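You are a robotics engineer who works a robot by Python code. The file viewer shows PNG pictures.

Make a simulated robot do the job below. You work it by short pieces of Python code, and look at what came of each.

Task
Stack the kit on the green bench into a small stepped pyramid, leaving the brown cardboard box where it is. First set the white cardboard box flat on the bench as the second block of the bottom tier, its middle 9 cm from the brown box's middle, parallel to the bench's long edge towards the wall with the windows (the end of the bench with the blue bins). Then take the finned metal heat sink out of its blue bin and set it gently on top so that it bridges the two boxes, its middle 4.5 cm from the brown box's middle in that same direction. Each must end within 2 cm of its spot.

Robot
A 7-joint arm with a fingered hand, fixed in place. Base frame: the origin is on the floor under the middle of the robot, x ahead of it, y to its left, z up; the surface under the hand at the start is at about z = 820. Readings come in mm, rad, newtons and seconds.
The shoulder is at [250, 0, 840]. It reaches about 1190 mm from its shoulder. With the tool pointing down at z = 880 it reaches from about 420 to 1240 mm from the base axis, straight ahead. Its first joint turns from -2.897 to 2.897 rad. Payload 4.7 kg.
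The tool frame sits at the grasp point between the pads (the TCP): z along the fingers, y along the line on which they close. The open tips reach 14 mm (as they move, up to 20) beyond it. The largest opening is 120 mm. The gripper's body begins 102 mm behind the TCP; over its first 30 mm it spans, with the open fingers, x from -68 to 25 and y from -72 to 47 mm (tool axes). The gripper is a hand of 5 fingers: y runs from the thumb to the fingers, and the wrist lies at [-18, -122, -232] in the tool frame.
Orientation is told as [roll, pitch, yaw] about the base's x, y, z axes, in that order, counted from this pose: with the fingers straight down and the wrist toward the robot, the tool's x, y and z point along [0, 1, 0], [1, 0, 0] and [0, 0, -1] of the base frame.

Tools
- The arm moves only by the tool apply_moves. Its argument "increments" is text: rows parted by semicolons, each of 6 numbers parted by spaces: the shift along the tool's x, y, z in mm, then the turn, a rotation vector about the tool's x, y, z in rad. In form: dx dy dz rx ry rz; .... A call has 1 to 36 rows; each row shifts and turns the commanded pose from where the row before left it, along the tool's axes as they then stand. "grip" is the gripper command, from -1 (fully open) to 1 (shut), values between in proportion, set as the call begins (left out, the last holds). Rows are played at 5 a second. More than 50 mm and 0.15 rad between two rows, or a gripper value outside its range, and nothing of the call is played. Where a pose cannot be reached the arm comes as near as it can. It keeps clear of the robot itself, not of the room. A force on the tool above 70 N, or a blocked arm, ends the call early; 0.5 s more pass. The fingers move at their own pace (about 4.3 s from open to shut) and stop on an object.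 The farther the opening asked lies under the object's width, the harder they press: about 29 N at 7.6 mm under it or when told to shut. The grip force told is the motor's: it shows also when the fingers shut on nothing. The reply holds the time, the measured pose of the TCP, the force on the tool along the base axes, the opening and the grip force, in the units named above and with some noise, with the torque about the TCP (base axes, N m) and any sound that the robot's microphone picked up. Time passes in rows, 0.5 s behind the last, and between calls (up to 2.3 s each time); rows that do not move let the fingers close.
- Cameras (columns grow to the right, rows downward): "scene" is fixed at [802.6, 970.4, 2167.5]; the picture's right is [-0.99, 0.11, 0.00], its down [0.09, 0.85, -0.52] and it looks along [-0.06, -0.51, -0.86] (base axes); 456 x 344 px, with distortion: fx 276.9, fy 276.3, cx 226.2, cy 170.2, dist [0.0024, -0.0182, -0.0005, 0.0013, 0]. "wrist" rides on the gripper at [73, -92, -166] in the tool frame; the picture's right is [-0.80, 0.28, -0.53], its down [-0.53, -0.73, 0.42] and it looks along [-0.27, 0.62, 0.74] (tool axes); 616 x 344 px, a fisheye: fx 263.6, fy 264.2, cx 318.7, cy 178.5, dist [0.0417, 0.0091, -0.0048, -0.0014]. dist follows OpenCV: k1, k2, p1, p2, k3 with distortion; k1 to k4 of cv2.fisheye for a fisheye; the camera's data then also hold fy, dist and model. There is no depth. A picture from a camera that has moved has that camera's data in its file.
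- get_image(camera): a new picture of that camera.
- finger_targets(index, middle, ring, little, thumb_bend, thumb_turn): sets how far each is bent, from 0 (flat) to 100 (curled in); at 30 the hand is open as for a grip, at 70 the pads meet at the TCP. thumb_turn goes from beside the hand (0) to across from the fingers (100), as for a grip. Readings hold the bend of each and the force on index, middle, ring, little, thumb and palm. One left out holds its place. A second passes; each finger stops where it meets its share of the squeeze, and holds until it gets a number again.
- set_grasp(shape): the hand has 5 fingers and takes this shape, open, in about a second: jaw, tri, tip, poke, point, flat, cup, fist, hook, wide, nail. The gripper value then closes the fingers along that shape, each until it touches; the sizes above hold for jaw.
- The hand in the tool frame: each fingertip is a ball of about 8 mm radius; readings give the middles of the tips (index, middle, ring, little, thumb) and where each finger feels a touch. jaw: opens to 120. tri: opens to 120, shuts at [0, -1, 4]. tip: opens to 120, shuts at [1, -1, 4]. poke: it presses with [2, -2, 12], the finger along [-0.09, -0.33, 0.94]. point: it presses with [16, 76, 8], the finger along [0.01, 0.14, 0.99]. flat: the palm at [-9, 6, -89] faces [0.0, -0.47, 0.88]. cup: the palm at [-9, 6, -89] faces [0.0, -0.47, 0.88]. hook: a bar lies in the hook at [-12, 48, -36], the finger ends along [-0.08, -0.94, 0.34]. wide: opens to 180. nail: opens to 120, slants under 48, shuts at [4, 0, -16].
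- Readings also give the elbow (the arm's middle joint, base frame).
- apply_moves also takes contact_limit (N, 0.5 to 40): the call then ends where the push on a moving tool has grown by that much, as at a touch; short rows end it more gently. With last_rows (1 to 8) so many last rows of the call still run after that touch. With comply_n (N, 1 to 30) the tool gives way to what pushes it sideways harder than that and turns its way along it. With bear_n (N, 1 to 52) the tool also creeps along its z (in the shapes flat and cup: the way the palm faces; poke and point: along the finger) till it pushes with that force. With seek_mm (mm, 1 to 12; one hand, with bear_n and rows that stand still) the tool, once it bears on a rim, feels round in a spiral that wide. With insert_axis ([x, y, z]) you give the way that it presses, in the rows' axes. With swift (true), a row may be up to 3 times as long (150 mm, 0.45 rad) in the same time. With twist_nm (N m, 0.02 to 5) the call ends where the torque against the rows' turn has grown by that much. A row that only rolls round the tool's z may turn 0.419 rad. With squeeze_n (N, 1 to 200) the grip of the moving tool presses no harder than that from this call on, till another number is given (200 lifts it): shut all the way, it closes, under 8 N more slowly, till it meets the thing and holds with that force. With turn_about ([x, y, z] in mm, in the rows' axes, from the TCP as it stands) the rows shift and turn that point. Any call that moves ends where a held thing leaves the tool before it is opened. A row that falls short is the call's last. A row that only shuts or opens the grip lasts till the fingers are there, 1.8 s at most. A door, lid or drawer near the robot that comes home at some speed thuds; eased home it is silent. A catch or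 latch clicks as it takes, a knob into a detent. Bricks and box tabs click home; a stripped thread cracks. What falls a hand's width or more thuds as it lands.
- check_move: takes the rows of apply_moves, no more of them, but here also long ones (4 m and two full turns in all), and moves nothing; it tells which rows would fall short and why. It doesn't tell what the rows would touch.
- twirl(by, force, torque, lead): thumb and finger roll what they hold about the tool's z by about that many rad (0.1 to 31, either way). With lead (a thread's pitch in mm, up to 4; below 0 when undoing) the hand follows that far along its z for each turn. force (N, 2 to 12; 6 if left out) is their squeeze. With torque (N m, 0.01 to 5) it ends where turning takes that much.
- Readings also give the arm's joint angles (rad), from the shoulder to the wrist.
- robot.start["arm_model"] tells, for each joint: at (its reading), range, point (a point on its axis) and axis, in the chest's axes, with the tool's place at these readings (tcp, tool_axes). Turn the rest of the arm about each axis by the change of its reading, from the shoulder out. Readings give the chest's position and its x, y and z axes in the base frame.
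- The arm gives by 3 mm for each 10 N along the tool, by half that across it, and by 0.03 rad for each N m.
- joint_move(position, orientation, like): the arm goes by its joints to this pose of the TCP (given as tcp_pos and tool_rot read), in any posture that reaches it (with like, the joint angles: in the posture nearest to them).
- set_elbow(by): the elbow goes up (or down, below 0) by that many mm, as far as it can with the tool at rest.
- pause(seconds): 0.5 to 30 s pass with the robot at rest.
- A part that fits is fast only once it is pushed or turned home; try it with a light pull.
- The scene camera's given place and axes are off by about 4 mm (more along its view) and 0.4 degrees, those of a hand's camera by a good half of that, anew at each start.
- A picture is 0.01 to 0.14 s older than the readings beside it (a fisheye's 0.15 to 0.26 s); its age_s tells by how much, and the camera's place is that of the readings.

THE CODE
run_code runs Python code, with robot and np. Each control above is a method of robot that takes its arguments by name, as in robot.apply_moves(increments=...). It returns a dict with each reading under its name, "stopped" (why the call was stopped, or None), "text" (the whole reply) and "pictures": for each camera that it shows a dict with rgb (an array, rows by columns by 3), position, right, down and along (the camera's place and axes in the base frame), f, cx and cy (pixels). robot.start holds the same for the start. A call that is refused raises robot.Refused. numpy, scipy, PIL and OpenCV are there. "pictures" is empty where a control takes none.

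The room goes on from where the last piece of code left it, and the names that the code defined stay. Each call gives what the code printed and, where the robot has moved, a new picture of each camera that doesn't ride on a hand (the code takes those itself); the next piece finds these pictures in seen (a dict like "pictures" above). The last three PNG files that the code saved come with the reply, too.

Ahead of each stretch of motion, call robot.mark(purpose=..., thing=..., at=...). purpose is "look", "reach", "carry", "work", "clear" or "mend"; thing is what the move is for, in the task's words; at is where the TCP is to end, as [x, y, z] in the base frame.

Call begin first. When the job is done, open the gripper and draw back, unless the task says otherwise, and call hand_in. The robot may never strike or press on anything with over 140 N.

Request:
begin()

```text
The code runs in /workdir/runs/start0.
time_s: 0.0
tcp_pos: [381.7, 501.2, 1033.7]
tool_rot: [0.0, -0.001, 0.0]
ft_force: [0.2, 0.4, 0.1]
moment: [-0.01, -0.03, 0.01]
gripper_width: 119.9
gripper_force: 0.0
shape: jaw
bend: [30.0, 30.0, 30.0, 30.0, 30.0, 97.0]
finger forces: [0.0, 0.0, 0.0, 0.1, 0.0, 0.1]
fingertips: [[6.5, 68.6, 4.0], [-12.9, 68.3, 4.9], [-33.1, 69.4, 0.6], [-50.8, 66.7, -22.0], [0.5, -68.7, 3.4]]
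joint angles: [-1.553, -0.086, 0.211, 1.669, -0.66, 1.382, 1.693]
elbow: [249.6, 53.3, 1317.6]
chest position: [249.7, 1.4, 840.2]
chest axes: [[1.0, 0.0, -0.0001], [0.0, 1.0, -0.0001], [0.0001, 0.0001, 1.0]]
at 0 s; pictures: scene
```

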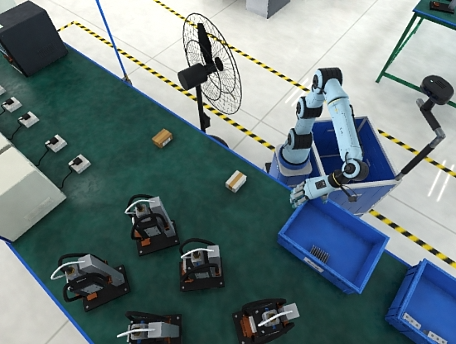

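```python
import cv2, json
from PIL import Image
print({k:(v if k not in('pictures','text') else None) for k,v in robot.start.items()})
s=robot.get_image(camera='scene'); w=robot.get_image(camera='wrist')
S=s['pictures']['scene']; W=w['pictures']['wrist']
for P in (S,W): print({k:v for k,v in P.items() if k!='rgb'})
Image.fromarray(S['rgb']).resize((456*3,344*3),Image.LANCZOS).save('s.png')
Image.fromarray(W['rgb']).resize((616*2,344*2),Image.LANCZOS).save('w.png')
```

```text
{'stopped': None, 'text': None, 'time_s': 0.0, 'tcp_pos': [381.7, 501.2, 1033.7], 'tool_rot': [0.0, -0.001, 0.0], 'ft_force': [0.2, 0.4, 0.1], 'moment': [-0.01, -0.03, 0.01], 'gripper_width': 119.9, 'gripper_force': 0.0, 'shape': 'jaw', 'bend': [30.0, 30.0, 30.0, 30.0, 30.0, 97.0], 'finger forces': [0.0, 0.0, 0.0, 0.1, 0.0, 0.1], 'fingertips': [[6.5, 68.6, 4.0], [-12.9, 68.3, 4.9], [-33.1, 69.4, 0.6], [-50.8, 66.7, -22.0], [0.5, -68.7, 3.4]], 'joint angles': [-1.553, -0.086, 0.211, 1.669, -0.66, 1.382, 1.693], 'elbow': [249.6, 53.3, 1317.6], 'chest position': [249.7, 1.4, 840.2], 'chest axes': [[1.0, 0.0, -0.0001], [0.0, 1.0, -0.0001], [0.0001, 0.0001, 1.0]], 'pictures': None, 'arm_model': {'at': [-1.55404, -0.08482, 0.21084, 1.66801, -0.65921, 1.383, 1.69349], 'range': [[-2.86234, 2.86234], [-1.46608, 2.05949], [-0.45379, 1.65806], [0.03491, 2.56563], [-2.86234, 2.86234], [-2.00713, 2.00713], [-3.00197, 3.00197]], 'point': [[-0.1, -0.1, -159.9], [-0.1, -0.1, 0.1], [-0.4, -20.8, 243.0], [0.8, 52.0, 479.6], [3.2, 196.3, 490.4], [8.0, 483.0, 425.4], [50.1, 483.0, 369.5]], 'axis': [[0.0001, 0.0001, -1.0], [-0.9999, 0.0168, -0.0001], [-0.9999, 0.0168, -0.0001], [-0.9999, 0.0168, -0.0001], [0.0164, 0.9751, -0.2212], [-0.7926, -0.1222, -0.5974], [0.6019, 0.0002, -0.7986]], 'slides': [False, False, False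, False, False, False, False], 'tcp': [130.5, 500.9, 193.1], 'tool_axes': [[0.0, 1.0, 0.0002], [1.0, 0.0, 0.0001], [0.0001, 0.0002, -1.0]]}}
{'position': array([ 802.6,  970.4, 2167.5]), 'right': array([-0.9943,  0.107 ,  0.    ]), 'down': array([ 0.0916,  0.8514, -0.5164]), 'along': array([-0.0553, -0.5135, -0.8563]), 'f': 276.9, 'cx': 226.2, 'cy': 170.2, 'fy': 276.3, 'dist': array([ 0.0024, -0.0182, -0.0005,  0.0013,  0.    ]), 'model': 'radial', 'age_s': 0.039}
{'position': array([ 290.3,  574.1, 1197.7]), 'right': array([ 0.281 , -0.8037,  0.5245]), 'down': array([-0.7329, -0.5325, -0.4234]), 'along': array([ 0.6196, -0.2655, -0.7387]), 'f': 263.6, 'cx': 318.7, 'cy': 178.5, 'fy': 264.2, 'dist': array([ 0.0417,  0.0091, -0.0048, -0.0014]), 'model': 'fisheye', 'age_s': 0.235}
at 0 s; pictures: s.png, w.png
```

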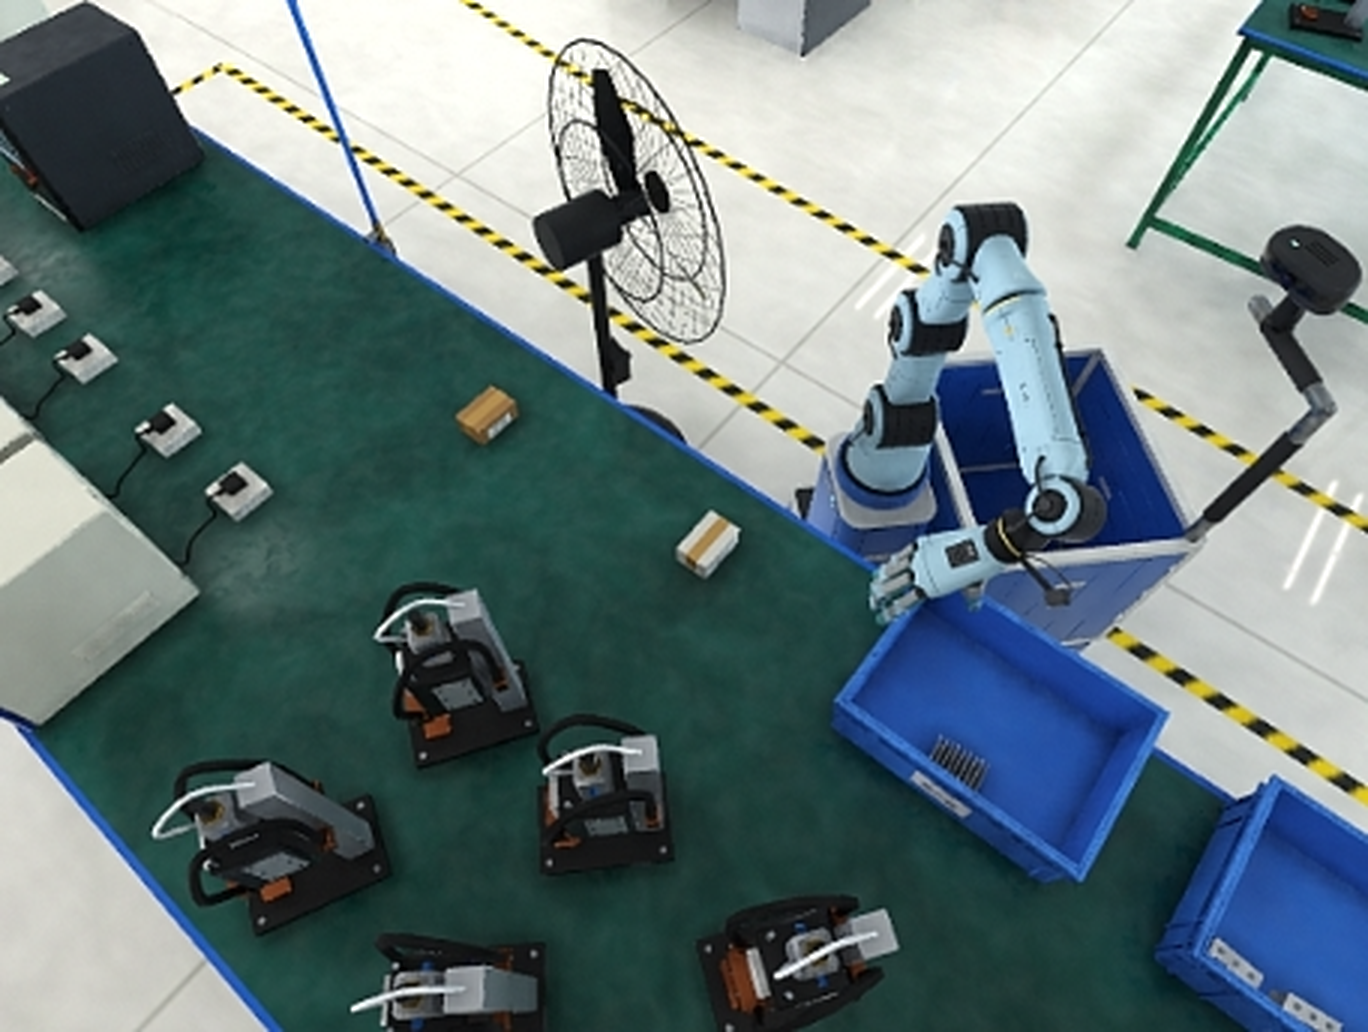

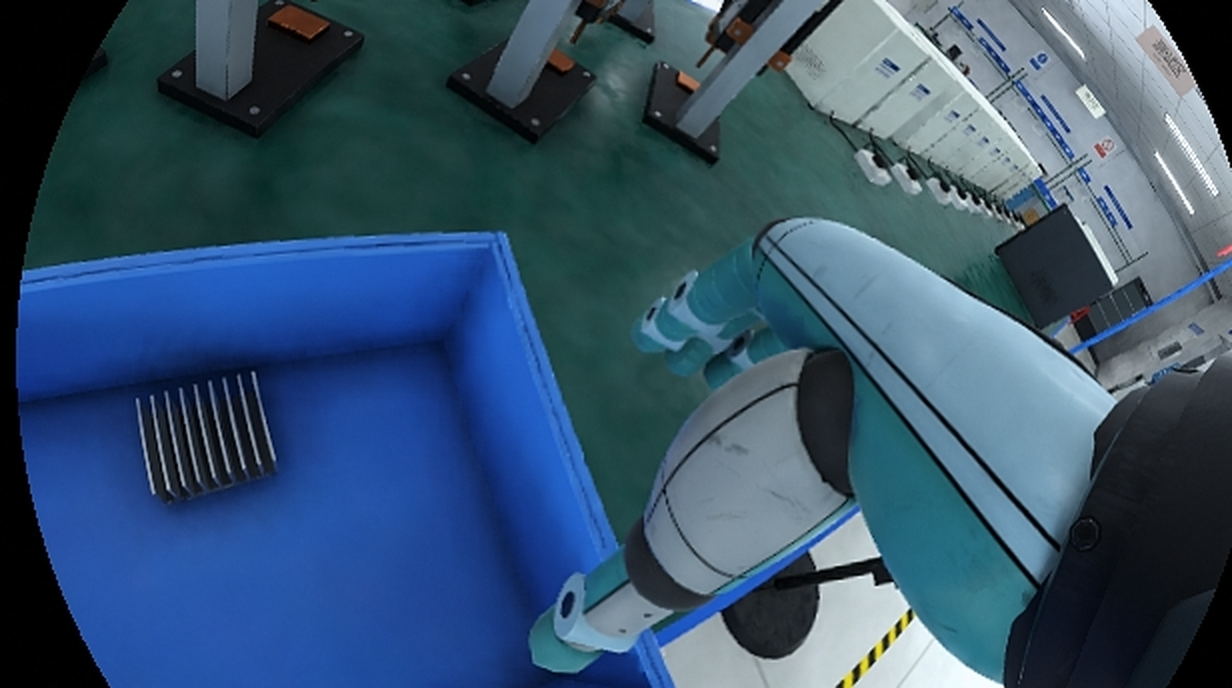

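```python
from scipy.spatial.transform import Rotation as Rot
def camR(P): 
    R=np.array([P['right'],P['down'],P['along']]).T
    u,s_,vt=np.linalg.svd(R); return u@vt
def K(P): return np.array([[P['f'],0,P['cx']],[0,P['fy'],P['cy']],[0,0,1.]])
def ray(P,uv):
    uv=np.array(uv,float).reshape(-1,1,2)
    if P['model']=='fisheye':
        p=(uv.reshape(-1,2)-[P['cx'],P['cy']])/[P['f'],P['fy']]
        td=np.linalg.norm(p,axis=1); t=td.copy(); k=P['dist']
        for i in range(30): t=td/(1+k[0]*t**2+k[1]*t**4+k[2]*t**6+k[3]*t**8)
        d=np.c_[p/np.maximum(td,1e-9)[:,None]*np.sin(t)[:,None],np.cos(t)]
    else:
        p=cv2.undistortPoints(uv,K(P),np.array(P['dist'])).reshape(-1,2); d=np.c_[p,np.ones(len(p))]
    d=d@camR(P).T
    return d/np.linalg.norm(d,axis=1)[:,None]
def onz(P,uv,z):
    d=ray(P,uv); o=np.array(P['position']); return o+d*((z-o[2])/d[:,2])[:,None]
def proj(P,X):
    X=(np.array(X,float).reshape(-1,3)-P['position'])@camR(P)
    if P['model']=='fisheye':
        r=np.hypot(X[:,0],X[:,1]); t=np.arctan2(r,X[:,2]); k=P['dist']
        td=t*(1+k[0]*t**2+k[1]*t**4+k[2]*t**6+k[3]*t**8)
        return X[:,:2]/np.maximum(r,1e-9)[:,None]*td[:,None]*[P['f'],P['fy']]+[P['cx'],P['cy']]
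    x=X[:,0]/X[:,2]; y=X[:,1]/X[:,2]; k1,k2,p1,p2,k3=P['dist']; r2=x*x+y*y
    f=1+k1*r2+k2*r2**2+k3*r2**3
    return np.c_[(x*f+2*p1*x*y+p2*(r2+2*x*x))*P['f']+P['cx'],(y*f+p1*(r2+2*y*y)+2*p2*x*y)*P['fy']+P['cy']]
def tri(obs):
    A=np.zeros((3,3));b=np.zeros(3);L=[]
    for P,uv in obs:
        d=ray(P,uv)[0];M=np.eye(3)-np.outer(d,d);A+=M;b+=M@P['position'];L.append((M,P['position']))
    X=np.linalg.solve(A,b);return X,[np.linalg.norm(M@(X-o)) for M,o in L]
def avg(cam,n=8):
    L=[robot.get_image(camera=cam)['pictures'][cam] for i in range(n)]
    P=dict(L[-1]); P['rgb']=np.mean([p['rgb'] for p in L],0).round().astype(np.uint8)
    for k in('position','right','down','along'): P[k]=np.mean([p[k] for p in L],0)
    return P
def crop(P,u0,v0,u1,v1,sc,name,segs=None,gain=1.0,step=10):
    im=P['rgb'][v0:v1,u0:u1]
    im=cv2.resize(im,None,fx=sc,fy=sc,interpolation=cv2.INTER_CUBIC)
    im=(255*(im/255.)**(1/gain)).astype(np.uint8).copy()
    f=lambda p:(int(round((p[0]-u0+.5)*sc-.5)),int(round((p[1]-v0+.5)*sc-.5)))
    for u in range((u0//step+1)*step,u1,step):
        x=f((u,0))[0];cv2.line(im,(x,0),(x,8),(255,255,0),1);cv2.putText(im,str(u),(x-12,22),0,.4,(255,255,0),1)
    for v in range((v0//step+1)*step,v1,step):
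        y=f((0,v))[1];cv2.line(im,(0,y),(8,y),(255,255,0),1);cv2.putText(im,str(v),(10,y+4),0,.4,(255,255,0),1)
    if segs is not None:
        for a,b in segs:
            q=proj(P,np.linspace(a,b,12))
            for i in range(11): cv2.line(im,f(q[i]),f(q[i+1]),(255,0,0),1,cv2.LINE_AA)
    if name: Image.fromarray(im).save(name)
    return im
S0=avg('scene',12);W0=avg('wrist',6)
a=crop(S0,142,118,182,158,16,None);b=crop(S0,216,161,256,201,16,None)
Image.fromarray(np.hstack([a,b])).save('a.png')
crop(S0,270,190,400,300,8,'b.png',gain=1.3)
crop(W0,55,170,155,265,10,'c.png',gain=1.5)
print(robot.get_image(camera='scene')['time_s'] if 'time_s' in s else s.keys())
```

```text
dict_keys(['stopped', 'text', 'taken', 'pictures'])
at 0 s; pictures: a.png, b.png, c.png
```

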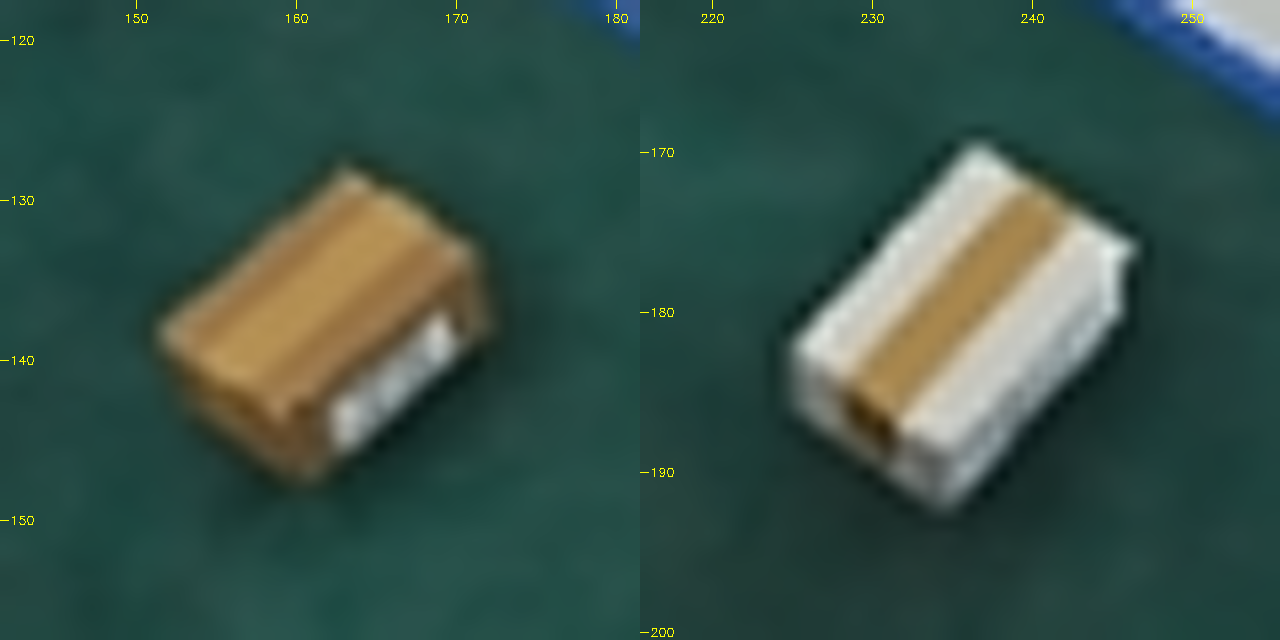

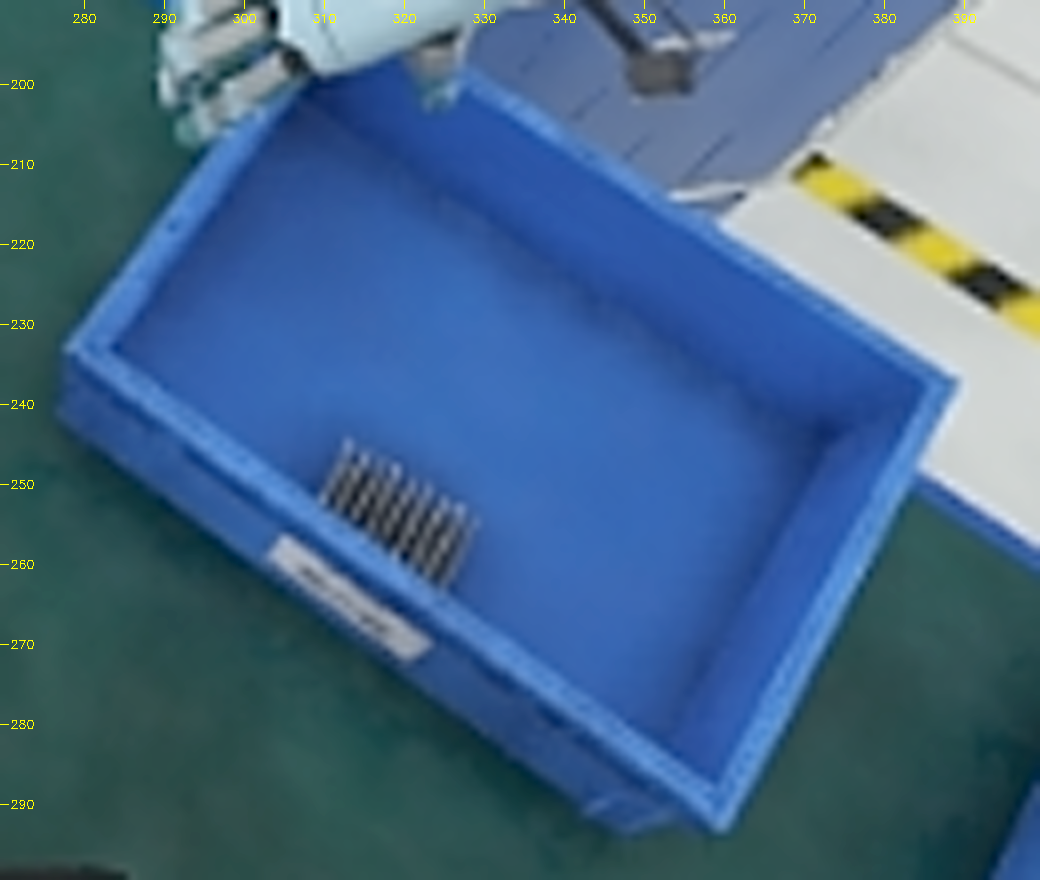

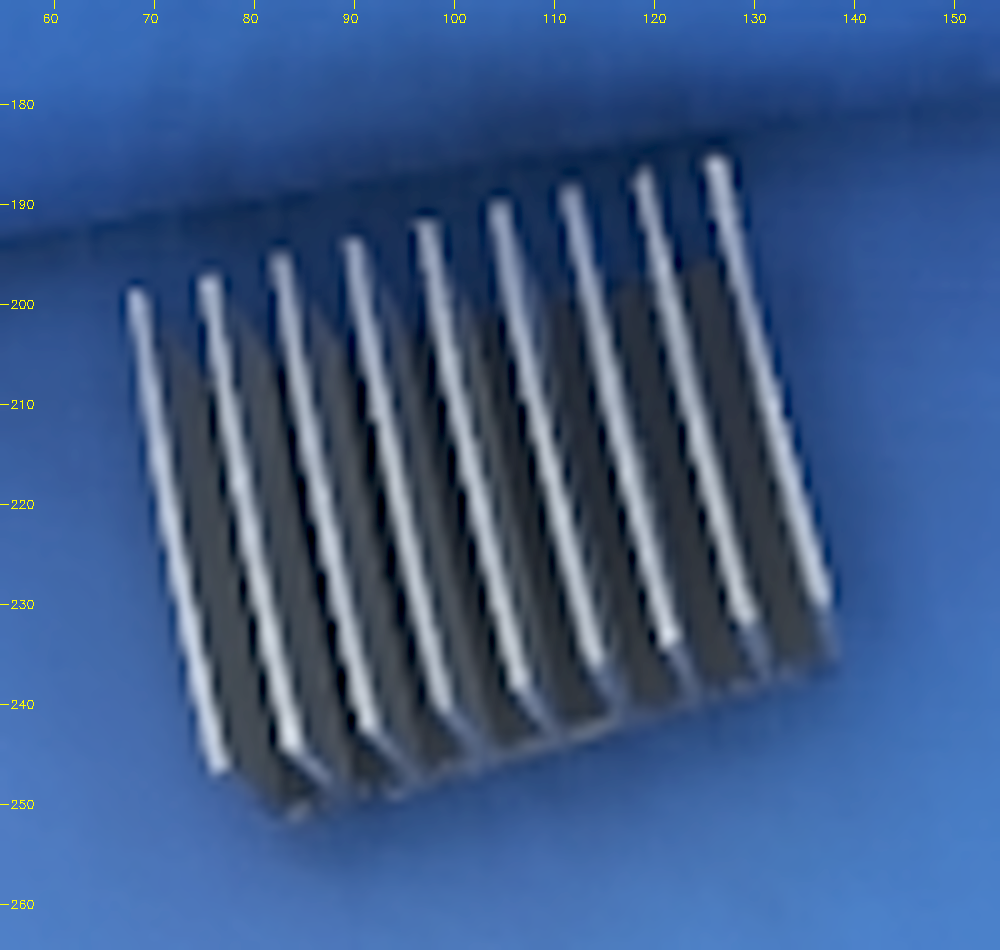

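```python
np.set_printoptions(precision=2,suppress=True)
from scipy.optimize import least_squares
print('hs',tri([(S0,(312.9,244.3)),(W0,(136.6,230.3))]),tri([(S0,(328.9,253.6)),(W0,(76.6,247))]))
print('rim',tri([(S0,(277.3,233)),(W0,(252,116))]))
print('press base',tri([(S0,(224.5,283.5)),(W0,(181.5,17))]))
for z in (850,855,860):
    q=onz(W0,[(126.2,185),(136.6,230.3),(76.6,247),(68.2,198.5)],z);print(z,q,q.mean(0),np.linalg.norm(q-np.roll(q,1,0),axis=1))
def boxpts(x,y,yaw,L,Wd,H,z0=820):
    c,s=np.cos(yaw),np.sin(yaw)
    return np.array([[x+c*a*L/2-s*b*Wd/2,y+s*a*L/2+c*b*Wd/2,z0+h*H] for h in (1,0) for a,b in((1,1),(1,-1),(-1,-1),(-1,1))])
def boxsegs(B): return [(B[i],B[j]) for i,j in((0,1),(1,2),(2,3),(3,0),(4,5),(5,6),(6,7),(7,4),(0,4),(1,5),(2,6),(3,7))]
def cp(x,y,u0,v0,sc): return ((x+.5)/sc-.5+u0,(y+.5)/sc-.5+v0)
br={0:cp(283,415,142,118,16),1:cp(155,333,142,118,16),2:cp(348,165,142,118,16),3:cp(477,248,142,118,16),4:cp(305,490,142,118,16),7:cp(494,325,142,118,16)}
wh={0:cp(945-640,450,216,161,16),1:cp(787-640,350,216,161,16),2:cp(977-640,140,216,161,16),3:cp(1137-640,243,216,161,16),4:cp(945-640,515,216,161,16),5:cp(790-640,408,216,161,16),7:cp(1127-640,312,216,161,16)}
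fits={}
for n,o,x0 in(('br',br,(1100,0)),('wh',wh,(650,230))):
    r=least_squares(lambda p:(proj(S0,boxpts(*p)[list(o)])-np.array(list(o.values()))).ravel(),[*x0,.8,90,60,40]);fits[n]=r.x
    print(n,r.x,np.degrees(r.x[2]),np.abs(r.fun).max())
# bench edge
im=S0['rgb'].astype(float);bl=im[...,2]-(im[...,0]+im[...,1])/2
pts=[]
for u in list(range(70,118,2))+list(range(135,196,2))+list(range(232,262,2))+list(range(390,406,2)):
    v0=43+(u-66)*(264-43)/(408-66); vs=np.arange(int(v0)-5,int(v0)+7); wv=np.clip(bl[vs,u]-35,0,None)
    if wv.sum()>0: pts.append((u,(wv*vs).sum()/wv.sum()))
E=onz(S0,pts,820);c=E.mean(0);u_,s_,vt=np.linalg.svd(E-c);print(c,vt[0],np.degrees(np.arctan2(vt[0][1],vt[0][0])),s_/np.sqrt(len(E)))
print(onz(S0,[(10,244),(91,343)],820))
```

```text
hs (array([351.54, 642.38, 861.02]), [np.float64(3.453424847309788), np.float64(3.4534248473097446)]) (array([292.33, 692.51, 866.55]), [np.float64(1.4872850711658068), np.float64(1.487285071165952)])
rim (array([528.55, 596.35, 945.61]), [np.float64(2.778643030626609), np.float64(2.7786430306265655)])
press base (array([755.6 , 815.28, 874.85]), [np.float64(54.98691290842767), np.float64(54.986912908427605)])
850 [[392.6  693.93 850.  ]
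 [351.19 647.3  850.  ]
 [291.17 699.4  850.  ]
 [332.21 746.6  850.  ]] [341.8  696.81 850.  ] [80.13 62.36 79.48 62.54]
855 [[391.13 692.2  855.  ]
 [350.32 646.25 855.  ]
 [291.16 697.6  855.  ]
 [331.61 744.11 855.  ]] [341.05 695.04 855.  ] [78.98 61.46 78.34 61.64]
860 [[389.66 690.48 860.  ]
 [349.44 645.19 860.  ]
 [291.15 695.8  860.  ]
 [331.01 741.63 860.  ]] [340.31 693.28 860.  ] [77.83 60.57 77.19 60.74]
br [1076.51  -90.85    0.8   100.41   65.44   45.41] 45.716658164097325 0.21813999529646821
wh [673.49 249.84   0.79 103.37  66.56  45.73] 45.15513374683803 0.3380512270461793
[1029.55 -320.22  820.  ] [-0.71  0.7   0.  ] 135.3647076516457 [727.51   0.37   0.  ]
[[1823.04  472.38  820.  ]
 [1364.19  937.04  820.  ]]
at 0 s; pictures: none, as the robot has not moved
```

```python
from scipy.interpolate import make_interp_spline, BSpline
R0=np.array([[0,1,0],[1,0,0],[0,0,-1.]]).T
def Rt(rpy): return Rot.from_euler('xyz',rpy).as_matrix()@R0
def Ry(deg): return Rt([0,0,np.radians(deg)])
cmd={'p':np.array(robot.start['tcp_pos']),'R':Rt(robot.start['tool_rot'])}
def plan(ctrl,R1,p0=None,Ra=None,vmax=42,wmax=0.12,acc=14,rot=(0,1),nmin=2):
    p0=cmd['p'] if p0 is None else np.array(p0,float); Ra=cmd['R'] if Ra is None else Ra
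    C=np.array([p0]+[np.array(c,float) for c in ctrl]); k=min(2,len(C)-1)
    t=np.r_[[0]*k,np.linspace(0,1,len(C)-k+1),[1]*k]; D=BSpline(t,C,k)(np.linspace(0,1,2000))
    s=np.r_[0,np.cumsum(np.linalg.norm(np.diff(D,axis=0),axis=1))]; L=max(s[-1],1e-6)
    rv=Rot.from_matrix(Ra.T@R1).as_rotvec()
    n=nmin
    while True:
        i=np.arange(n); v=np.minimum(np.minimum((i+.7)*acc,(n-i-.3)*acc),vmax)
        f=np.r_[0,np.cumsum(v)]/v.sum(); g=np.clip((f-rot[0])/(rot[1]-rot[0]),0,1); g=.5*g+.5*g*g*(3-2*g)
        if v.sum()>=L and np.diff(g).max()*np.linalg.norm(rv)<=wmax: break
        n+=1
    Ps=np.array([np.interp(f*L,s,D[:,j]) for j in range(3)]).T; Ps[-1]=C[-1]
    Rs=[Ra@Rot.from_rotvec(rv*x).as_matrix() for x in g]
    rows=[np.r_[Rs[i].T@(Ps[i+1]-Ps[i]),Rot.from_matrix(Rs[i].T@Rs[i+1]).as_rotvec()] for i in range(n)]
    return rows,Ps,Rs
def txt(rows): return '; '.join(' '.join(f'{x:.4f}' for x in r) for r in rows)
def show(r):
    for k in('stopped','time_s','tcp_pos','tool_rot','ft_force','moment','gripper_width','gripper_force','finger forces','fingertips','joint angles','elbow'): print(k,r.get(k))
    for k in r:
        if k not in robot.start and k!='taken': print('*',k,r[k])
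def go(ctrl,R1,pk={},still=0,**kw):
    rows,Ps,Rs=plan(ctrl,R1,**pk)
    r=robot.apply_moves(increments=txt(rows+[np.zeros(6)]*still),**kw)
    if r['stopped']: cmd['p']=np.array(r['tcp_pos']);cmd['R']=Rt(r['tool_rot'])
    else: cmd['p']=Ps[-1];cmd['R']=Rs[-1]
    print('rows',len(rows),'cmd',cmd['p']);show(r);return r
def chk(wps):
    p,R=cmd['p'],cmd['R'];rows=[]
    for q,yaw in wps:
        q=np.array(q,float);R1=Ry(yaw);rows.append(np.r_[R.T@(q-p),Rot.from_matrix(R.T@R1).as_rotvec()]);p,R=q,R1
    print(robot.check_move(increments=txt(rows))['text'])
chk([((667,256,925),45),((667,256,850),45),((667,256,900),45),((1007,-21,900),45),((1007,-21,850),45),((1007,-21,950),45),((480,540,1030),-20),((346,700,1000),-41),((346,700,848),-41),((346,700,1010),-41),((1050,-52,950),-45),((1050,-52,888),-45)])
print('bin rim',onz(S0,[(277.3,233),(359.8,293.5),(389.5,237)],945))
print('bin inner rim W',onz(W0,[(20,143),(100,131),(200,124),(244,125)],945))
print('bin floor edge W',onz(W0,[(20,200),(60,193),(150,180),(222,171)],825))
print('press bases',onz(S0,[(175,220),(180,243),(222,258),(225,287)],830))
```

```text
every row is in reach
fingertips at the last pose, as now bent (base frame): [[1102.0, -95.0, 883.0], [1088.0, -110.0, 882.0], [1074.0, -124.0, 887.0], [1060.0, -136.0, 909.0], [1000.0, -4.0, 884.0]]
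bin rim [[529.18 593.41 945.  ]
 [246.9  879.2  945.  ]
 [ 31.05 666.17 945.  ]]
bin inner rim W [[329.66 785.77 945.  ]
 [394.04 723.   945.  ]
 [471.92 642.34 945.  ]
 [507.48 600.02 945.  ]]
bin floor edge W [[289.33 818.83 825.  ]
 [333.85 774.33 825.  ]
 [426.53 678.9  825.  ]
 [505.08 597.13 825.  ]]
press bases [[1007.26  435.52  830.  ]
 [ 984.53  556.91  830.  ]
 [ 788.27  650.03  830.  ]
 [ 787.7   779.06  830.  ]]
at 0 s; pictures: scene
```

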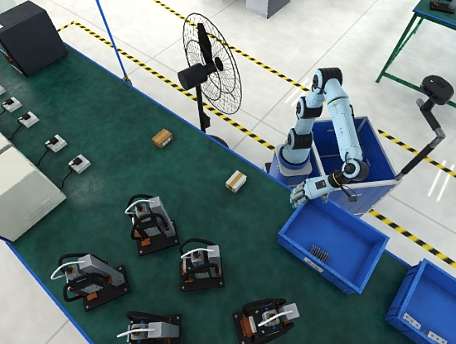

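```python
robot.mark(purpose='reach',thing='white cardboard box',at=[667,256,850])
r=go([(600,315,1020),(667,256,925)],Ry(45),grip=-1)
W1=avg('wrist',3);W1=avg('wrist',4);S1=avg('scene',6)
crop(W1,0,0,616,344,2,'w.png',segs=boxsegs(boxpts(*fits['wh']))+boxsegs(boxpts(*fits['br'])),step=50)
```

```text
rows 13 cmd [667. 256. 925.]
stopped None
time_s 3.4
tcp_pos [665.5, 256.4, 921.9]
tool_rot [0.0, 0.002, 0.787]
ft_force [-0.4, 0.1, 0.5]
moment [0.04, -0.01, 0.03]
gripper_width 119.5
gripper_force 0.1
finger forces [0.1, 0.0, 0.0, 0.0, 0.0, 0.0]
fingertips [[6.5, 68.6, 4.0], [-12.9, 68.3, 4.9], [-33.1, 69.4, 0.6], [-50.8, 66.7, -22.0], [0.5, -68.7, 3.4]]
joint angles [-0.428, -0.312, 0.332, 2.025, 0.438, 0.527, -0.677]
elbow [226.5, -11.0, 1313.1]
* joints allow a turn about the tool's z of [0.0, -2.618]
at 3 s; pictures: scene, w.png
```

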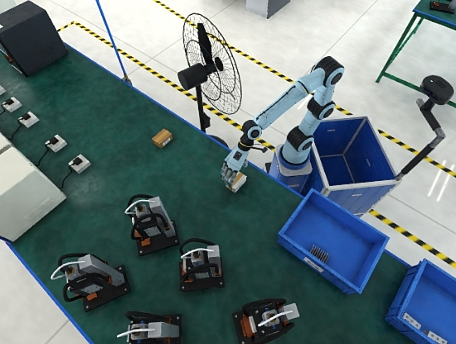

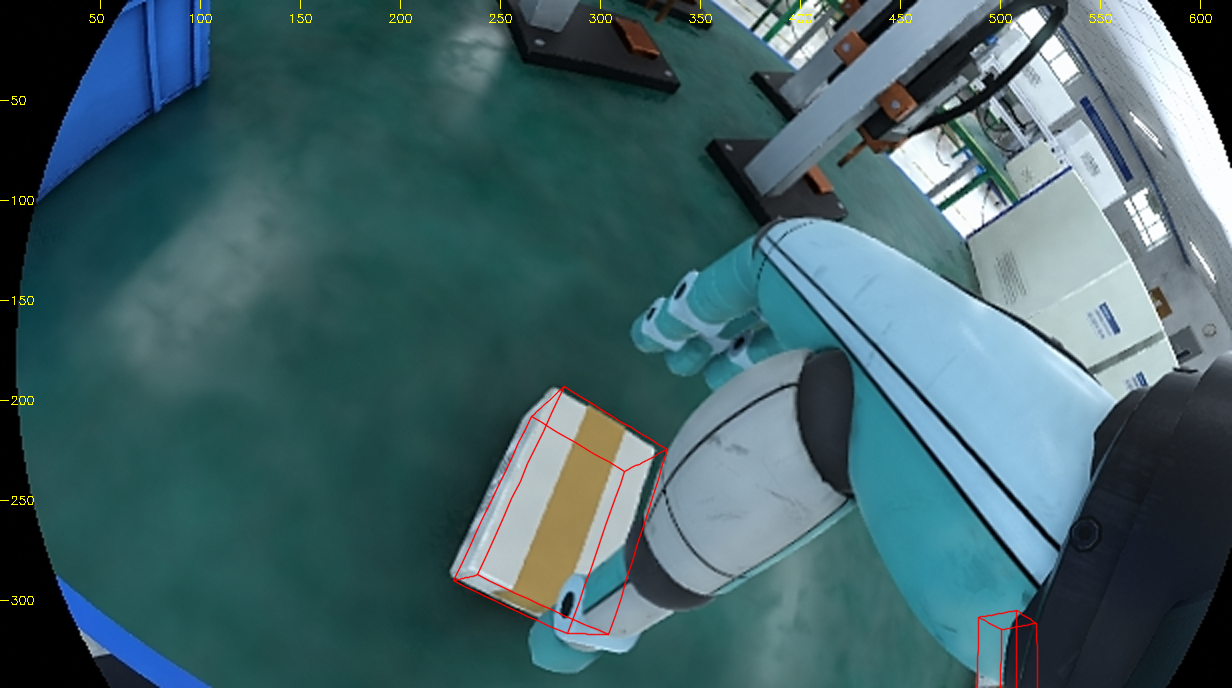

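```python
print(r['text'])
crop(W1,215,185,345,320,8,'c.png')
print(W1['position'], cmd['p']+cmd['R']@[73,-92,-166])
```

```text
time_s: 3.4
tcp_pos: [665.5, 256.4, 921.9]
tool_rot: [0.0, 0.002, 0.787]
ft_force: [-0.4, 0.1, 0.5]
moment: [0.04, -0.01, 0.03]
gripper_width: 119.5
gripper_force: 0.1
shape: jaw
bend: [30.0, 30.0, 30.0, 30.0, 30.0, 97.0]
finger forces: [0.1, 0.0, 0.0, 0.0, 0.0, 0.0]
fingertips: [[6.5, 68.6, 4.0], [-12.9, 68.3, 4.9], [-33.1, 69.4, 0.6], [-50.8, 66.7, -22.0], [0.5, -68.7, 3.4]]
joint angles: [-0.428, -0.312, 0.332, 2.025, 0.438, 0.527, -0.677]
elbow: [226.5, -11.0, 1313.1]
joints allow a turn about the tool's z of: [0.0, -2.618]
chest position: [249.7, 1.4, 840.2]
chest axes: [[1.0, -0.0001, -0.0001], [0.0001, 1.0, -0.0001], [0.0001, 0.0001, 1.0]]
[ 550.7  241.4 1089.1] [ 550.33  242.56 1091.  ]
at 3 s; pictures: c.png
```

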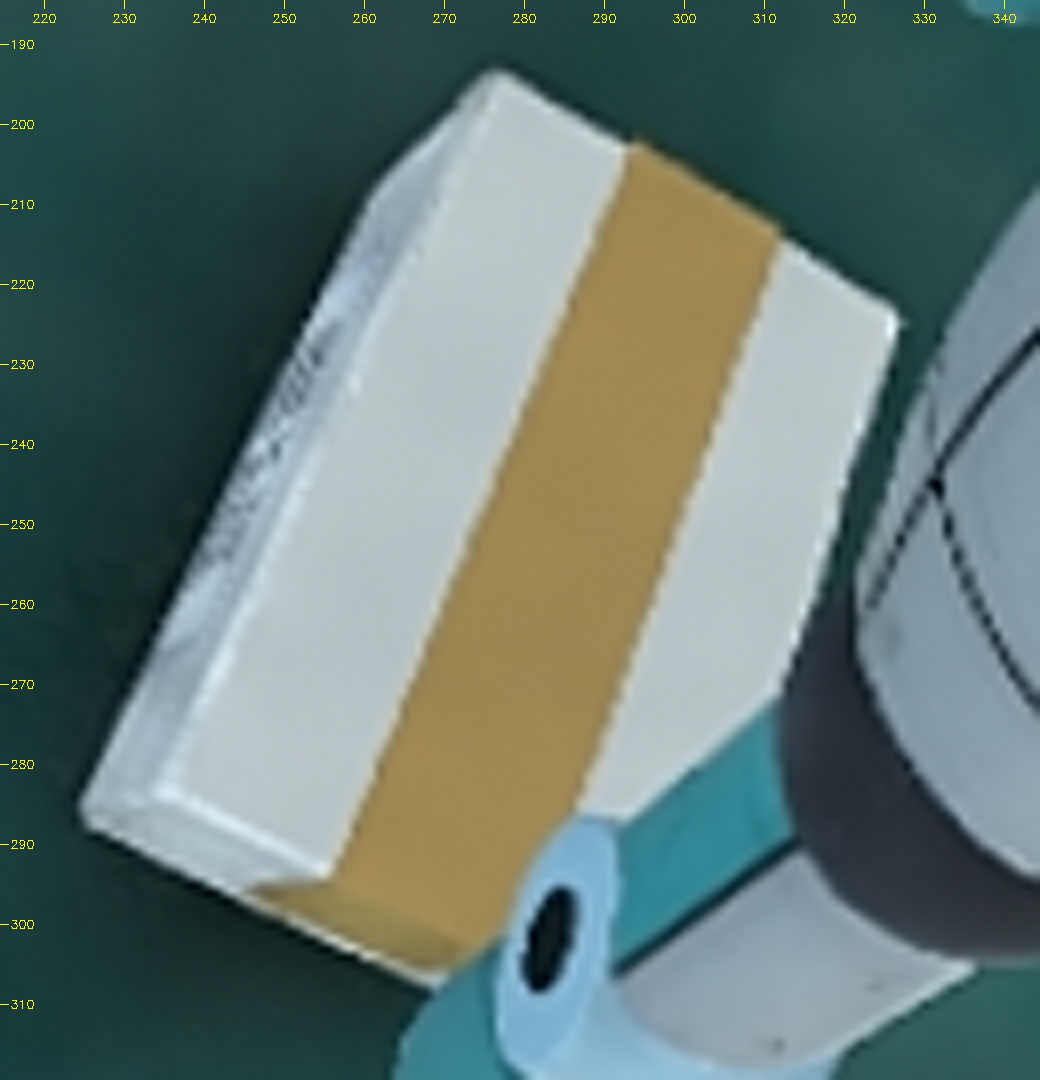

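```python
w1={0:(276.3,192.3),1:(327.7,223.5),3:(234.2,283.8),4:(260.8,208.5),7:(223.7,287)}
for z0 in (815,820,825):
    f=least_squares(lambda p:(proj(W1,boxpts(*p,z0)[list(w1)])-np.array(list(w1.values()))).ravel(),fits['wh']);print(z0,f.x,np.degrees(f.x[2]),np.abs(f.fun).max())
for k in w1: print(k,tri([(S0,wh[k]),(W1,w1[k])]))
Rm=Rt(r['tool_rot']);print(proj(W1,np.array(r['tcp_pos'])+np.array(r['fingertips'])@Rm.T))
```

```text
815 [671.22 253.13   0.8  100.8   66.    46.82] 45.56833147207425 0.552115649204751
820 [669.03 252.92   0.8   98.96  64.79  45.97] 45.56833143445549 0.5521154933547052
825 [666.83 252.7    0.8   97.12  63.59  45.11] 45.568331461535 0.5521154873513012
0 (array([684.21, 309.91, 864.83]), [np.float64(3.350253298471782), np.float64(3.350253298471877)])
1 (array([733.04, 264.53, 860.83]), [np.float64(2.4108091504913594), np.float64(2.4108091504913896)])
3 (array([611.52, 239.29, 868.62]), [np.float64(1.6738845177222388), np.float64(1.6738845177223038)])
4 (array([683.72, 309.63, 817.55]), [np.float64(2.3409860762174186), np.float64(2.340986076217394)])
7 (array([612.44, 239.64, 821.9 ]), [np.float64(1.238692735219566), np.float64(1.2386927352195536)])
[[326.4  167.08]
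 [342.14 178.96]
 [361.31 187.42]
 [390.57 189.74]
 [278.96 319.21]]
at 3 s; pictures: none, as the robot has not moved
```

```python
robot.mark(purpose='reach',thing='white cardboard box',at=[664.3,259.5,852])
r=go([(664.3,259.5,900),(664.3,259.5,852)],Ry(45.5),pk=dict(vmax=22,acc=9))
if not r['stopped'] and np.linalg.norm(r['ft_force'])<3:
    r=robot.apply_moves(increments=txt([np.zeros(6)]*3),grip=-0.45,squeeze_n=14);print(r['text'])
W2=avg('wrist',2);W2=avg('wrist',3)
crop(W2,0,0,616,344,2,'w.png',segs=boxsegs(boxpts(670,253,np.radians(45.5),100,65,45)),step=50)
```

```text
rows 6 cmd [664.3 259.5 852. ]
stopped None
time_s 5.0
tcp_pos [663.4, 260.4, 850.3]
tool_rot [0.002, 0.005, 0.796]
ft_force [0.0, -0.3, -0.1]
moment [0.0, -0.01, -0.02]
gripper_width 119.5
gripper_force 0.0
finger forces [0.0, 0.0, 0.0, 0.0, 0.0, 0.0]
fingertips [[6.5, 68.6, 4.0], [-12.9, 68.3, 4.9], [-33.1, 69.4, 0.6], [-50.8, 66.7, -22.0], [0.5, -68.7, 3.4]]
joint angles [-0.438, -0.307, 0.457, 2.061, 0.606, 0.384, -0.86]
elbow [253.4, 2.9, 1304.9]
* joints allow a turn about the tool's z of [0.0, -2.618]
time_s: 6.5
tcp_pos: [663.4, 260.3, 850.5]
tool_rot: [0.001, 0.004, 0.797]
ft_force: [-0.7, -0.3, -0.3]
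mean force: [-0.11, -0.08, 0.0]
moment: [-0.09, 0.01, 0.03]
gripper_width: 100.1
gripper_force: 13.5
shape: jaw
bend: [37.0, 38.0, 38.0, 41.0, 37.0, 98.0]
finger forces: [7.2, 2.2, 2.4, 0.0, 12.3, 0.0]
fingertips: [[6.9, 56.5, 5.1], [-13.7, 57.7, 4.8], [-31.8, 56.0, 1.6], [-50.0, 54.8, -16.5], [0.9, -56.3, 3.7]]
touch: [[6.5, 50.7, 5.2], [-12.7, 50.3, 5.3], [-32.6, 50.1, 1.3], -, [1.0, -50.1, -0.7]]
joint angles: [-0.438, -0.305, 0.456, 2.061, 0.6, 0.384, -0.857]
elbow: [253.4, 2.9, 1304.9]
joints allow a turn about the tool's z of: [0.0, -2.618]
chest position: [249.7, 1.4, 840.2]
chest axes: [[1.0, 0.0, -0.0001], [0.0, 1.0, 0.0], [0.0001, 0.0, 1.0]]
at 7 s; pictures: scene, w.png
```

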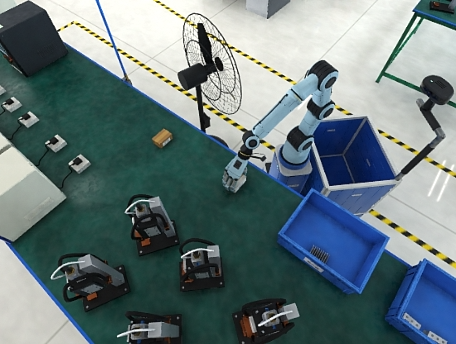

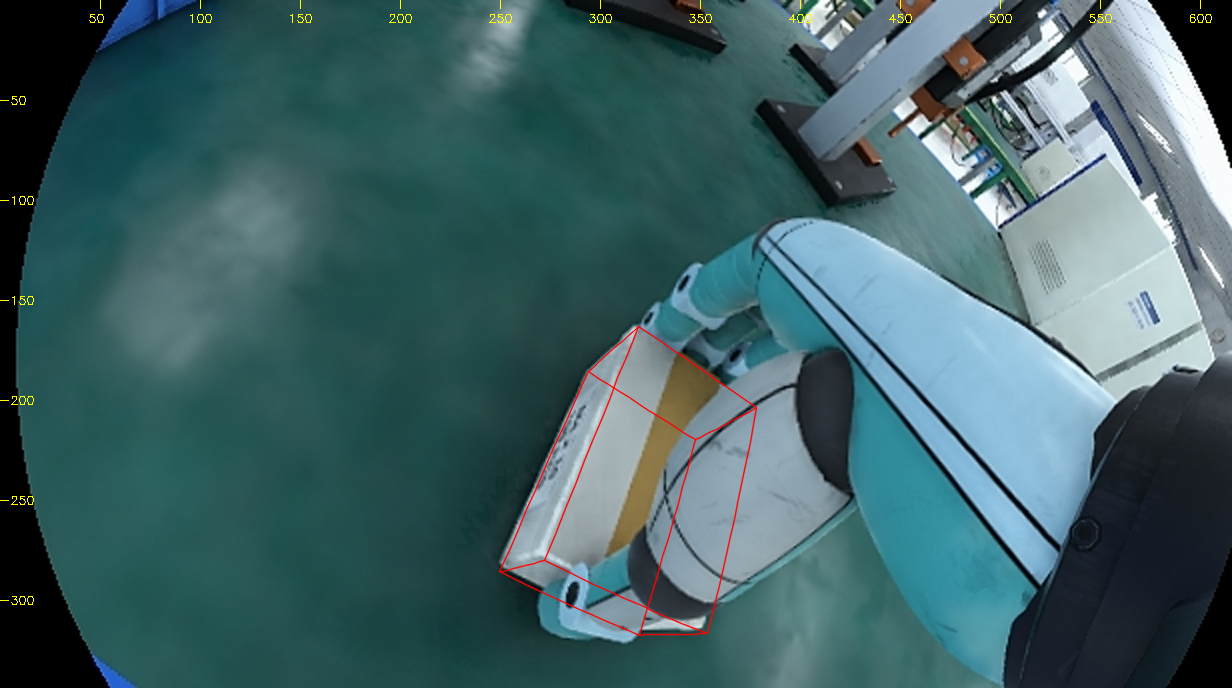

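```python
rg=r
robot.mark(purpose='carry',thing='white cardboard box',at=[1003.5,-17.5,852])
r=go([(664.3,259.5,925),(835,120,935),(1003.5,-17.5,935),(1003.5,-17.5,866)],Ry(45.3),pk=dict(vmax=40,acc=10),still=2)
print(r['text'])
W3=avg('wrist',2);W3=avg('wrist',3);S3=avg('scene',8)
Rg=Rt(rg['tool_rot']);Bt=(boxpts(670,253,np.radians(45.5),100,65,45)-rg['tcp_pos'])@Rg
Bn=np.array(r['tcp_pos'])+Bt@Rt(r['tool_rot']).T;print(Bn.mean(0))
crop(W3,0,0,616,344,2,'w.png',segs=boxsegs(Bn)+boxsegs(boxpts(1073,-87.7,np.radians(45.5),100,65,45)),step=50)
Image.fromarray(np.hstack([crop(S3,140,105,200,175,10,None),crop(S3,140,105,200,175,10,None,segs=boxsegs(Bn+[3.5,-3.2,0])+boxsegs(boxpts(*fits['br'])))])).save('a.png')
```

```text
rows 17 cmd [1003.5  -17.5  866. ]
stopped None
time_s 10.4
tcp_pos [1002.1, -17.4, 864.3]
tool_rot [0.007, -0.002, 0.789]
ft_force [-0.9, 0.6, -3.7]
moment [0.02, 0.02, 0.0]
gripper_width 97.0
gripper_force 13.7
finger forces [6.9, 2.4, 2.2, 0.0, 11.5, 0.0]
fingertips [[6.9, 56.5, 5.1], [-13.7, 57.7, 4.8], [-33.7, 57.2, 0.2], [-50.3, 56.5, -17.4], [-0.3, -56.0, 4.0]]
joint angles [0.173, 0.361, 0.335, 1.283, 0.695, 0.89, -1.333]
elbow [521.2, -48.4, 1228.5]
* mean force [-0.27, 0.28, -3.72]
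* touch [[6.8, 50.4, 3.8], [-13.1, 49.7, 4.7], [-32.6, 50.4, -0.1], None, [0.7, -48.9, 1.1]]
* joints allow a turn about the tool's z of [0.698, -1.571]
time_s: 10.4
tcp_pos: [1002.1, -17.4, 864.3]
tool_rot: [0.007, -0.002, 0.789]
ft_force: [-0.9, 0.6, -3.7]
mean force: [-0.27, 0.28, -3.72]
moment: [0.02, 0.02, 0.0]
gripper_width: 97.0
gripper_force: 13.7
shape: jaw
bend: [38.0, 38.0, 38.0, 41.0, 38.0, 99.0]
finger forces: [6.9, 2.4, 2.2, 0.0, 11.5, 0.0]
fingertips: [[6.9, 56.5, 5.1], [-13.7, 57.7, 4.8], [-33.7, 57.2, 0.2], [-50.3, 56.5, -17.4], [-0.3, -56.0, 4.0]]
touch: [[6.8, 50.4, 3.8], [-13.1, 49.7, 4.7], [-32.6, 50.4, -0.1], -, [0.7, -48.9, 1.1]]
joint angles: [0.173, 0.361, 0.335, 1.283, 0.695, 0.89, -1.333]
elbow: [521.2, -48.4, 1228.5]
joints allow a turn about the tool's z of: [0.698, -1.571]
chest position: [249.8, 1.3, 840.2]
chest axes: [[1.0, 0.0, -0.0002], [0.0, 1.0, 0.0], [0.0002, 0.0, 1.0]]
[1008.64  -24.68  856.24]
at 10 s; pictures: scene, w.png, a.png
```

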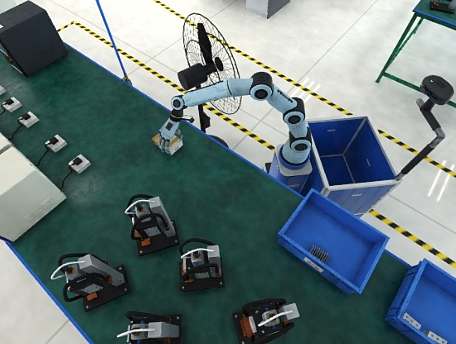

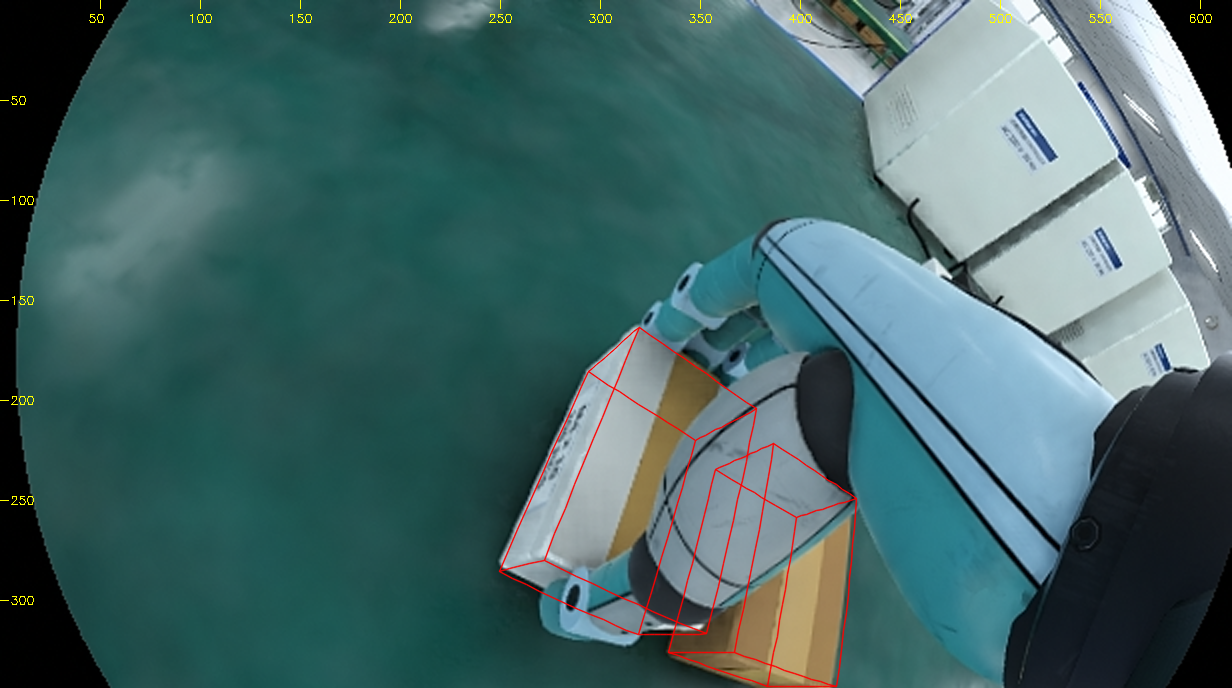

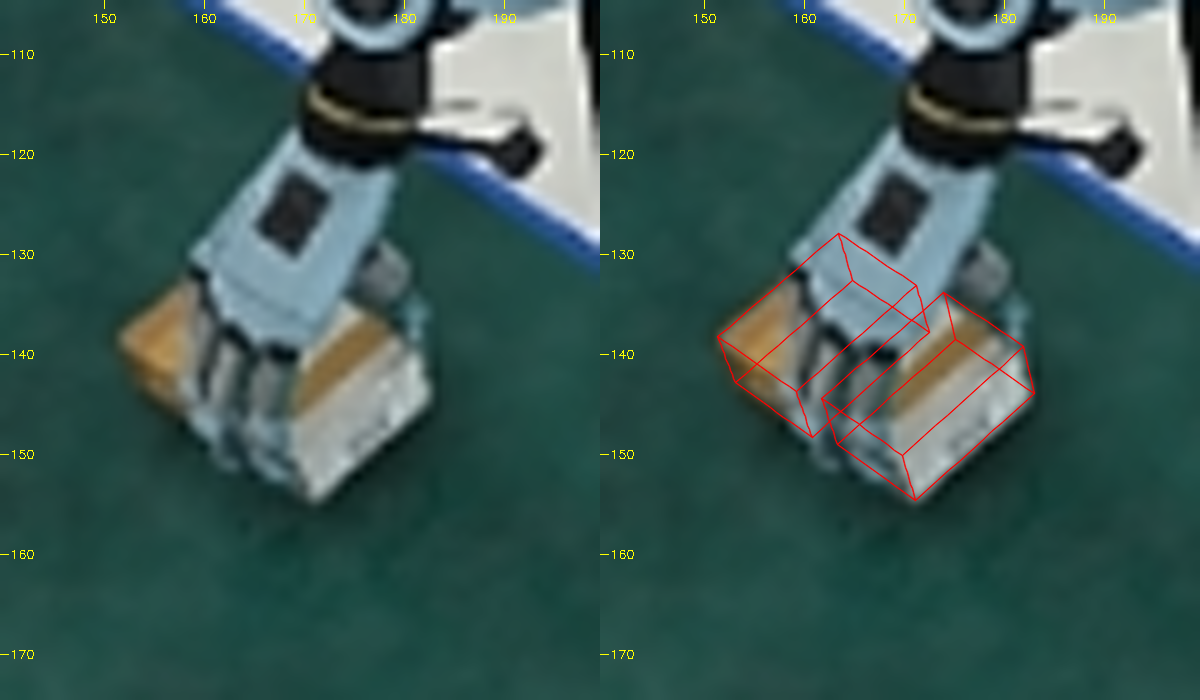

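```python
robot.mark(purpose='carry',thing='white cardboard box',at=[1004,-17.2,850.5])
r=go([(1004,-17.2,850.5)],Ry(45.3),pk=dict(vmax=4,acc=3),still=2,contact_limit=5)
```

```text
rows 5 cmd [1004.   -17.2  850.5]
stopped None
time_s 12.0
tcp_pos [1002.0, -17.5, 850.2]
tool_rot [0.001, -0.002, 0.792]
ft_force [1.1, 1.1, 0.5]
moment [-0.03, 0.02, 0.0]
gripper_width 96.9
gripper_force 13.6
finger forces [7.2, 2.6, 2.3, 0.0, 11.2, 0.1]
fingertips [[6.9, 56.5, 5.1], [-13.7, 57.7, 4.8], [-33.7, 57.2, 0.2], [-50.3, 56.5, -17.4], [-0.3, -56.0, 4.0]]
joint angles [0.171, 0.363, 0.349, 1.29, 0.705, 0.867, -1.354]
elbow [524.3, -45.4, 1227.3]
* mean force [0.75, 0.4, 0.09]
* touch [[7.5, 50.6, 4.1], [-13.0, 50.0, 5.0], [-32.7, 51.0, -0.1], None, [0.5, -49.1, 4.1]]
* joints allow a turn about the tool's z of [0.698, -1.571]
at 12 s; pictures: scene
```

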